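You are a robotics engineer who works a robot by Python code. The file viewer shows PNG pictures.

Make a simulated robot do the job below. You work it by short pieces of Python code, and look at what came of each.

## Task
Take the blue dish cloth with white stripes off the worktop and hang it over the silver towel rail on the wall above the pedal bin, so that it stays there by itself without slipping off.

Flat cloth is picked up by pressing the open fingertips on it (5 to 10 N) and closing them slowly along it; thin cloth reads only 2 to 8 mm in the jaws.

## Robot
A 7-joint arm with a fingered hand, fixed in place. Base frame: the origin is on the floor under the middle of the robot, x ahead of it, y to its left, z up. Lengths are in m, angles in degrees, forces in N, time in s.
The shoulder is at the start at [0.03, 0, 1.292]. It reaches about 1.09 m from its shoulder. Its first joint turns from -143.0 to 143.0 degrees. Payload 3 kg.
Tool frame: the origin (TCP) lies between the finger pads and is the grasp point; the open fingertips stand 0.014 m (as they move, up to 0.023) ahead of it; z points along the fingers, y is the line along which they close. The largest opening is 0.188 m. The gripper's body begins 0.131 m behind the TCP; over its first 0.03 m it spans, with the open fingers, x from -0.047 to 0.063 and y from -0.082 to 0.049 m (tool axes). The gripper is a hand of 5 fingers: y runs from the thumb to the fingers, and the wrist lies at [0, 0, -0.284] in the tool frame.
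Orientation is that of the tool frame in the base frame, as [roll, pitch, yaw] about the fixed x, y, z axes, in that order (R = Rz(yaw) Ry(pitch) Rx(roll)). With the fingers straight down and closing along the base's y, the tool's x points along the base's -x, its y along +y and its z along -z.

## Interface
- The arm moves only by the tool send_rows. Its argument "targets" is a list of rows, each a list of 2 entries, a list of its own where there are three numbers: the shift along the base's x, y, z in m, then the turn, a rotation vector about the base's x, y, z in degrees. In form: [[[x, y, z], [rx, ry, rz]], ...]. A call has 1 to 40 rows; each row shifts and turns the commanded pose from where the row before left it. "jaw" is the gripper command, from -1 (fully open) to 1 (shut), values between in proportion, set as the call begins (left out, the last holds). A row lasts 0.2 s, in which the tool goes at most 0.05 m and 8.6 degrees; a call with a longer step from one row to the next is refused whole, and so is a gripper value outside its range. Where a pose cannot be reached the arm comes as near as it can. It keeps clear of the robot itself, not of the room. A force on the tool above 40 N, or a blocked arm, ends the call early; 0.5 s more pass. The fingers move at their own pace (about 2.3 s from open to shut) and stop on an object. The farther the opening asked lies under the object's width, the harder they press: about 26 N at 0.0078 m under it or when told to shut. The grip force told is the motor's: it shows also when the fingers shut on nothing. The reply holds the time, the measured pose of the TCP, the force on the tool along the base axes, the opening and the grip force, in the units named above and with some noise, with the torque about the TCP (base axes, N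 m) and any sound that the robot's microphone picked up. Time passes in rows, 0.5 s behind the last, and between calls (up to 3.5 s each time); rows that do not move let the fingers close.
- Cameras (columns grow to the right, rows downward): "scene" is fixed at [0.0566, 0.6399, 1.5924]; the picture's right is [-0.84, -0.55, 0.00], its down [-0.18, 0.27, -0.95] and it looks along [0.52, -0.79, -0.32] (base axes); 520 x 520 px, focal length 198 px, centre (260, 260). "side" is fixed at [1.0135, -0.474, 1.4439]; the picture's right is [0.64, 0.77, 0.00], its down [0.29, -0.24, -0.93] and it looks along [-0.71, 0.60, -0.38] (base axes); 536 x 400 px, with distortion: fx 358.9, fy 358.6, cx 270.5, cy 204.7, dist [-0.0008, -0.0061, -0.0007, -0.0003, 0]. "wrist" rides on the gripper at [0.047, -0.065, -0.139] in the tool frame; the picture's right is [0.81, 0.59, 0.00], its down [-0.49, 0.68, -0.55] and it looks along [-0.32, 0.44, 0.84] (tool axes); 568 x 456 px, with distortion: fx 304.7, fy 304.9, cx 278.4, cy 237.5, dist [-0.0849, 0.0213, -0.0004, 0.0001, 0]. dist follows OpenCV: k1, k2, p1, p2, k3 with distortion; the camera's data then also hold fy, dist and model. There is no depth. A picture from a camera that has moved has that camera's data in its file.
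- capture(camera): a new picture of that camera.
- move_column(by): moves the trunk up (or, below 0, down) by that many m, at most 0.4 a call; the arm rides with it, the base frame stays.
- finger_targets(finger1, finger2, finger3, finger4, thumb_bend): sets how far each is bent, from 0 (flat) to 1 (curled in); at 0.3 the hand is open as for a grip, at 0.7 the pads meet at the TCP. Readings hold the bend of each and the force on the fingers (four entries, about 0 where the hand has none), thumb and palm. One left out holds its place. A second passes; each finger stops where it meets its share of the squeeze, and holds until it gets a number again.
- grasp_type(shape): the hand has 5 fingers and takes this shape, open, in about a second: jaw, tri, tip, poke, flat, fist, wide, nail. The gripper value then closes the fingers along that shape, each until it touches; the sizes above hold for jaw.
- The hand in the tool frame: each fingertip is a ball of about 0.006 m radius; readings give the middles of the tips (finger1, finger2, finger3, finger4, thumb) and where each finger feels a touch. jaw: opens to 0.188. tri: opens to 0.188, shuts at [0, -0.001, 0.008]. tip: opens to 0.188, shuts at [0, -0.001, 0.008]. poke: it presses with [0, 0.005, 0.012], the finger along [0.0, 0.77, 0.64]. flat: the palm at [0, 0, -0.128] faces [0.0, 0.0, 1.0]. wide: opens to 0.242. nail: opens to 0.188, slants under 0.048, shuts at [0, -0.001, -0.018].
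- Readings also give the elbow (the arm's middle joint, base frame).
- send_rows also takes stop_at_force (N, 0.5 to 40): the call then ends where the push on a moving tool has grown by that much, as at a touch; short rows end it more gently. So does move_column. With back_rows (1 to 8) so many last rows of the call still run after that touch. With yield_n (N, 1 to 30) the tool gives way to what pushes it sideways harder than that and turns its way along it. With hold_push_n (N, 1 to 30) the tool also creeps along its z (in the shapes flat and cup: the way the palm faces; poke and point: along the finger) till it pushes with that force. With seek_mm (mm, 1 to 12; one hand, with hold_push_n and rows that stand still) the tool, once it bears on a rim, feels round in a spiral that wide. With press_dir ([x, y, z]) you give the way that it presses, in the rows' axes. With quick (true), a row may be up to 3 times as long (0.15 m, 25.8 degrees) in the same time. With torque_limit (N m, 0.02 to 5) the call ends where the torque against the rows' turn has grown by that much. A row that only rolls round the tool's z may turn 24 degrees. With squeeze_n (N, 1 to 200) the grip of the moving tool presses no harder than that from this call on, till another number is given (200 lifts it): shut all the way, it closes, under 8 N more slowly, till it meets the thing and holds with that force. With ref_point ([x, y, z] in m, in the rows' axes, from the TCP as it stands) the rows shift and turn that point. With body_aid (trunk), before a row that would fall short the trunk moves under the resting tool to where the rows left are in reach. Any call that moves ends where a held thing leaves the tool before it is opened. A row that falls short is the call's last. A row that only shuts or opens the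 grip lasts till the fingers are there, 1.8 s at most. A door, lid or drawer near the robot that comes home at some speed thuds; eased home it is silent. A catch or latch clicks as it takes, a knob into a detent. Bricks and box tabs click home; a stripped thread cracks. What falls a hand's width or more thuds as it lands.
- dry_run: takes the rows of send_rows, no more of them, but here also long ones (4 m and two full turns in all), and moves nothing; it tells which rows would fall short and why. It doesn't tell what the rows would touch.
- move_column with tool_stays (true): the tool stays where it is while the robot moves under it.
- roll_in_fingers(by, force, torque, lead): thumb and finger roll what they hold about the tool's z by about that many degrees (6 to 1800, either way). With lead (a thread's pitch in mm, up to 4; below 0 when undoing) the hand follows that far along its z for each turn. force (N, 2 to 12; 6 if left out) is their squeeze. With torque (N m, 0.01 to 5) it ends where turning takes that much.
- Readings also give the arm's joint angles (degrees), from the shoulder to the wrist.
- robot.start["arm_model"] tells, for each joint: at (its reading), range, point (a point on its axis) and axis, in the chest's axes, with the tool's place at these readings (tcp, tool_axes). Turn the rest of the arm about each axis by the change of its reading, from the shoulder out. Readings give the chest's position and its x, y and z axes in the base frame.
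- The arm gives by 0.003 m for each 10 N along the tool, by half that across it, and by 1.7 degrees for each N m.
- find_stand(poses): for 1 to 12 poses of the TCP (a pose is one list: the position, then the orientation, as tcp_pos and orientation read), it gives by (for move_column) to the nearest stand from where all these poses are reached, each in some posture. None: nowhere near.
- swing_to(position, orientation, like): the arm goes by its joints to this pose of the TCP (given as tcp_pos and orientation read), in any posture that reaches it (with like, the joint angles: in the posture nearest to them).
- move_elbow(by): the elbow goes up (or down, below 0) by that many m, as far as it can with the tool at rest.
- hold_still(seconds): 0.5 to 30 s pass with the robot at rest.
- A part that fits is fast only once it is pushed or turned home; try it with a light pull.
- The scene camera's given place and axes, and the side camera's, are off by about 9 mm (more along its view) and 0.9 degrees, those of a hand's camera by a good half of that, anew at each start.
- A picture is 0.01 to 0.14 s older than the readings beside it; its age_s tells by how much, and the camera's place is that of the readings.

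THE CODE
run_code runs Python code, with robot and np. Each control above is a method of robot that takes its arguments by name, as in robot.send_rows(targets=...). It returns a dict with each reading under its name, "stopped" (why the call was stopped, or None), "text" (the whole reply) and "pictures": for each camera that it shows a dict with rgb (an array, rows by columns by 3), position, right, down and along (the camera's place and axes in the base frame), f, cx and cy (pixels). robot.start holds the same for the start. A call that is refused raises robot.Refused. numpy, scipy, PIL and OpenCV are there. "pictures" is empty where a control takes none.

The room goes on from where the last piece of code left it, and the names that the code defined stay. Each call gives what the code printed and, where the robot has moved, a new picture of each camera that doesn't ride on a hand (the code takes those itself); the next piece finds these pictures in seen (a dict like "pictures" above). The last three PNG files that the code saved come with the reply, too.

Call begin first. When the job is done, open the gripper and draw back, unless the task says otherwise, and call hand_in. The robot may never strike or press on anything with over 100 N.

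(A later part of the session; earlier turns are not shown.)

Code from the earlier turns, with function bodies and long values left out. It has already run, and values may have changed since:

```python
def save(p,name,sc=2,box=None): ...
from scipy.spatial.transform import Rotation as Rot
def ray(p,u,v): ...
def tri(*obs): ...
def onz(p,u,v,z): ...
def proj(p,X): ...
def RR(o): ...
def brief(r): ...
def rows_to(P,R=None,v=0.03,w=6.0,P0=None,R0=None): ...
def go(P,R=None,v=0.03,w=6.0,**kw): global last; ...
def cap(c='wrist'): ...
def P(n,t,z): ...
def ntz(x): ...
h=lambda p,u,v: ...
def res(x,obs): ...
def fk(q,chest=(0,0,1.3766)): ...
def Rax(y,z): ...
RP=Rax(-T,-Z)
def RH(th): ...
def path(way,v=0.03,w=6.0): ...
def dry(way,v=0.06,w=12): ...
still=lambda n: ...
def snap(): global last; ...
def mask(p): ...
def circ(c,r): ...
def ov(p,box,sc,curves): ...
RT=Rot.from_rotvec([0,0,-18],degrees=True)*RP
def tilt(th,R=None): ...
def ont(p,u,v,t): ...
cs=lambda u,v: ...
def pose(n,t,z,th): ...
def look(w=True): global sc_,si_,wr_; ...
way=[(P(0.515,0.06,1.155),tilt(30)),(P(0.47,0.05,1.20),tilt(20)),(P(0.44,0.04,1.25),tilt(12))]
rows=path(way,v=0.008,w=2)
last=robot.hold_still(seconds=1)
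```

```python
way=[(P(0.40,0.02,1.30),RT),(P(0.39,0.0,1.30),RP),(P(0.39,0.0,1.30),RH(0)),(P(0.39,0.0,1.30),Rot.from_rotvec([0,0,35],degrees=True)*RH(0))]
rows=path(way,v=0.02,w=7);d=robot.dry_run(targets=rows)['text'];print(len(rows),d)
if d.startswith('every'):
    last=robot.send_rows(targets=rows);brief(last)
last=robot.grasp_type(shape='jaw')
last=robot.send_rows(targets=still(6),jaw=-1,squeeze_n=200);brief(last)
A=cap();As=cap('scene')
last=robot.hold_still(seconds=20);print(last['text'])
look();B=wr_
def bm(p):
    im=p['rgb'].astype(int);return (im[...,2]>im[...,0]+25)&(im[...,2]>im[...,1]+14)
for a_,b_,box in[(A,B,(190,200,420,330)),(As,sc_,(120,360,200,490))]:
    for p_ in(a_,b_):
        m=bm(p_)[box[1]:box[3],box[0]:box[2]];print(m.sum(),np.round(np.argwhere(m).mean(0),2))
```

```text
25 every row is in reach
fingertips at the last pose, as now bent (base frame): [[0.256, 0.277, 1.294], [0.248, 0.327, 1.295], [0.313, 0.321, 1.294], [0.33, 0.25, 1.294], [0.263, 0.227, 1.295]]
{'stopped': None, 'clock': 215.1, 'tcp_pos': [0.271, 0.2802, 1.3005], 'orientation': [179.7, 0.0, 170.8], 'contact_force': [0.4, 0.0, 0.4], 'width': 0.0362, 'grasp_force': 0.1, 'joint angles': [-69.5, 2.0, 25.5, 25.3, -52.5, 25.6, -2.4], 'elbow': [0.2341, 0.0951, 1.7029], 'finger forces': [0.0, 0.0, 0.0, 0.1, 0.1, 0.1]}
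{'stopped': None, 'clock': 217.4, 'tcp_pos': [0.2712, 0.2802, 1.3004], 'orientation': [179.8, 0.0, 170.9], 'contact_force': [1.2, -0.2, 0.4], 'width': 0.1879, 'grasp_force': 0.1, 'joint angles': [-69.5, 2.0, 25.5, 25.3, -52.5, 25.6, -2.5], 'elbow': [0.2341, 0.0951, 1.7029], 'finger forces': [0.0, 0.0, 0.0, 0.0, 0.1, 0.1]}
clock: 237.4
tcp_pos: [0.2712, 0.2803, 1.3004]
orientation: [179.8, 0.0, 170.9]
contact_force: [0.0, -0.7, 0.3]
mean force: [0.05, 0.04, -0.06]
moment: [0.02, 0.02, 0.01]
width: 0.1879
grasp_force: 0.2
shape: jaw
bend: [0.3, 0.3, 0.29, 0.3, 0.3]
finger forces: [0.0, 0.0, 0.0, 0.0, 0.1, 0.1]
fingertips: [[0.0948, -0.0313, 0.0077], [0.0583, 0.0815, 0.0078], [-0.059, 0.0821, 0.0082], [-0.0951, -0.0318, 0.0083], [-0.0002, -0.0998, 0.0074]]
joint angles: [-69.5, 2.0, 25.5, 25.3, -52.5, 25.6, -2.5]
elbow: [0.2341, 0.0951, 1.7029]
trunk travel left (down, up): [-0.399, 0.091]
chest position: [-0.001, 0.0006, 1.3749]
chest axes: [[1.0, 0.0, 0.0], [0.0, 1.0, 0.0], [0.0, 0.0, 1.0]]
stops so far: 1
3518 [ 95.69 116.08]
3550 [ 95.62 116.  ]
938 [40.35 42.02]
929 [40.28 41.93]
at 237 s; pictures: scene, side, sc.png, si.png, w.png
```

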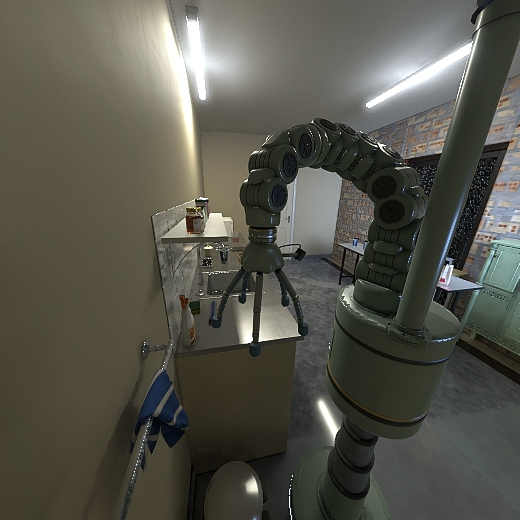

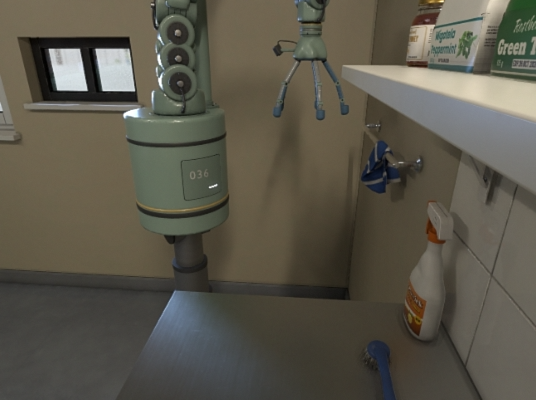

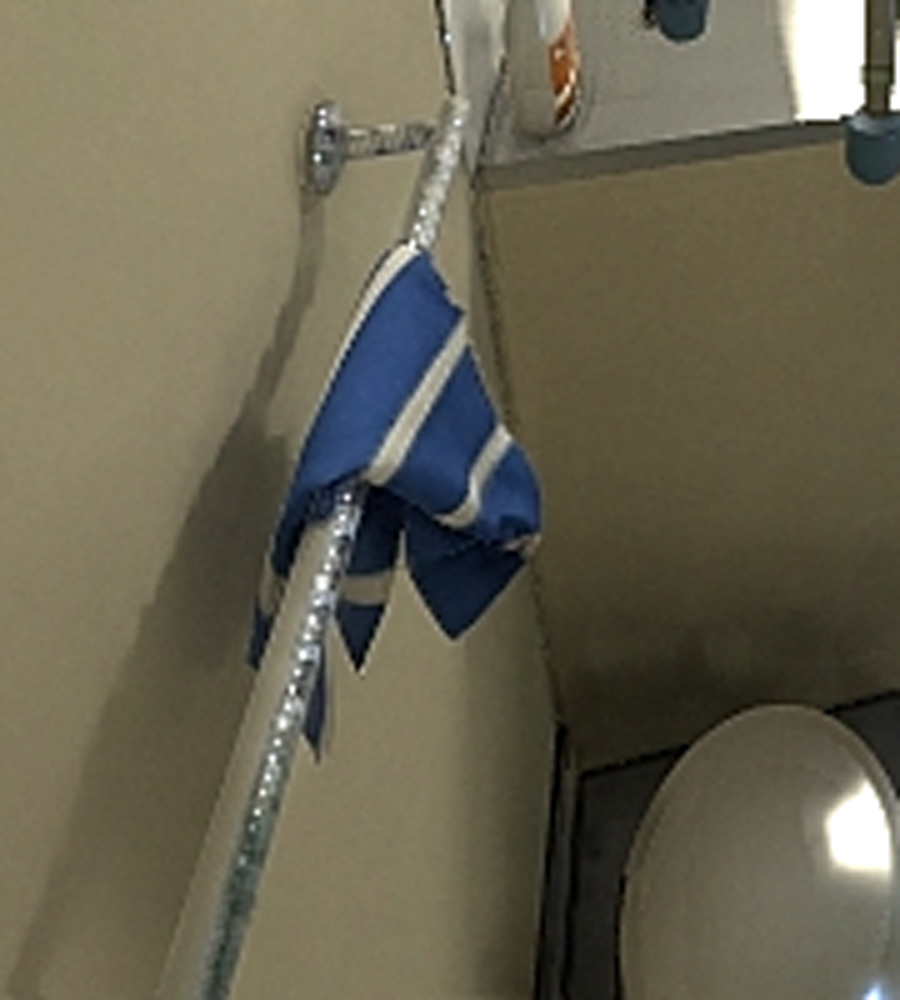

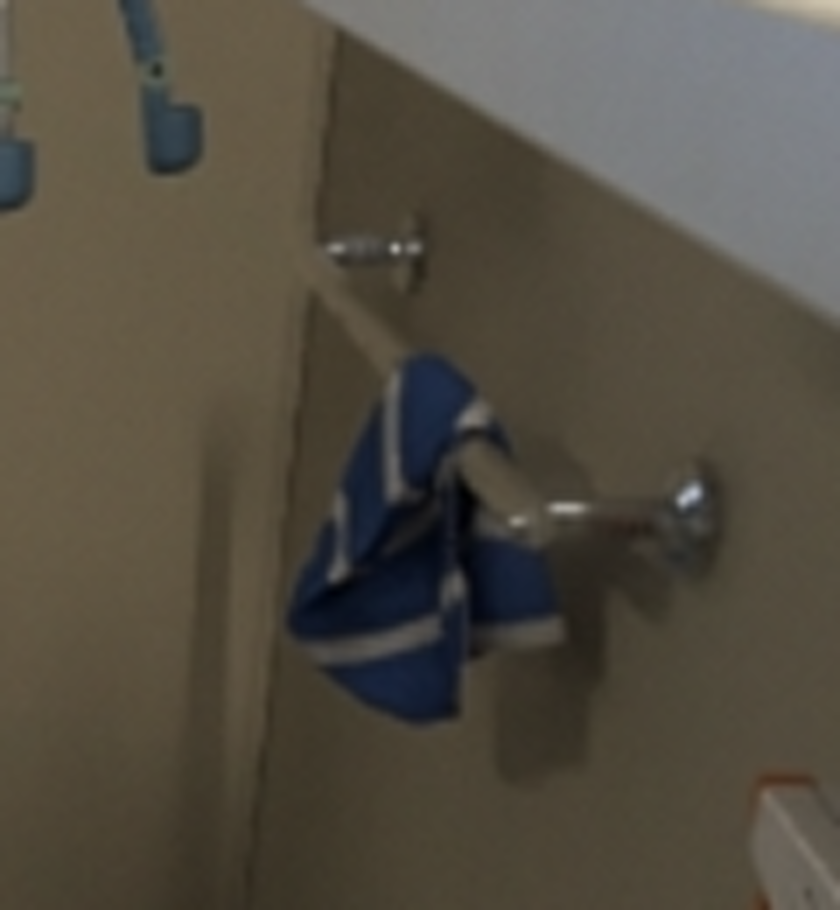

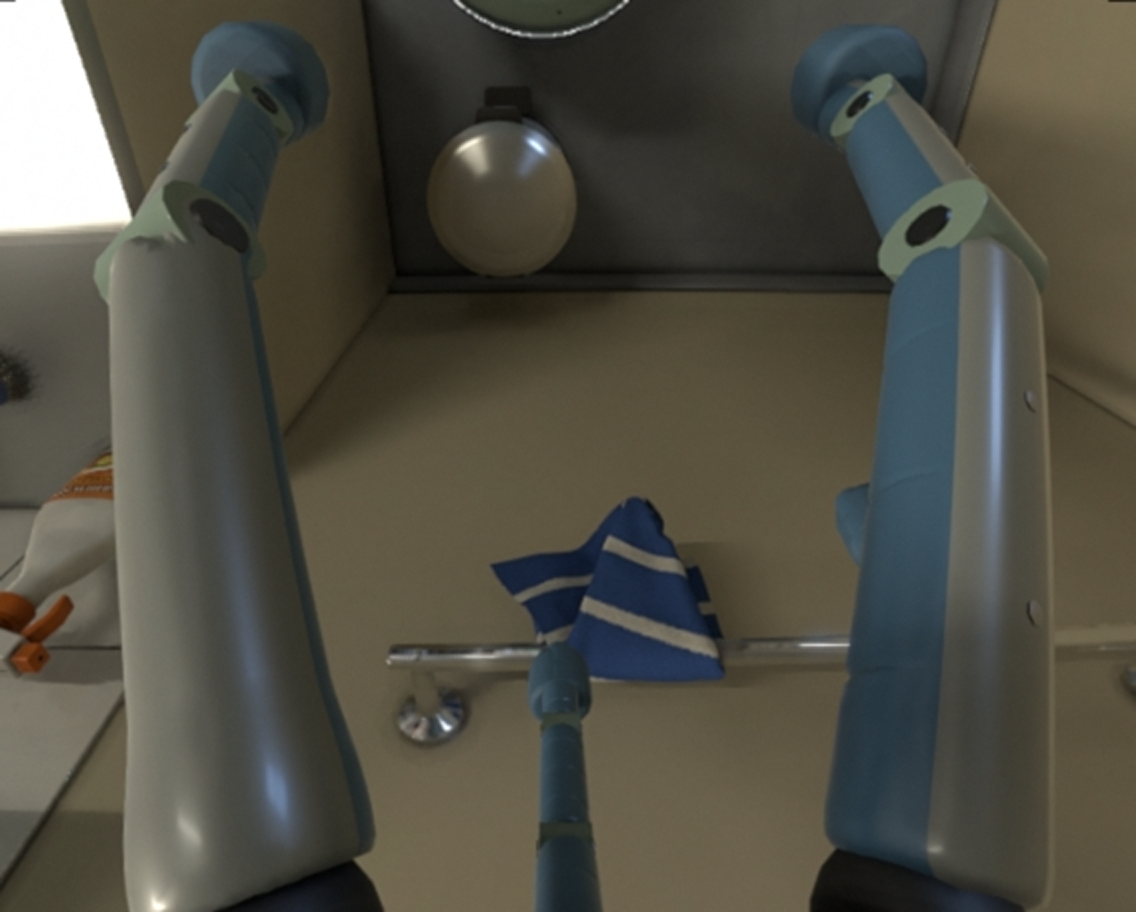

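Request:
hand_in()

```text
Handed in.
```

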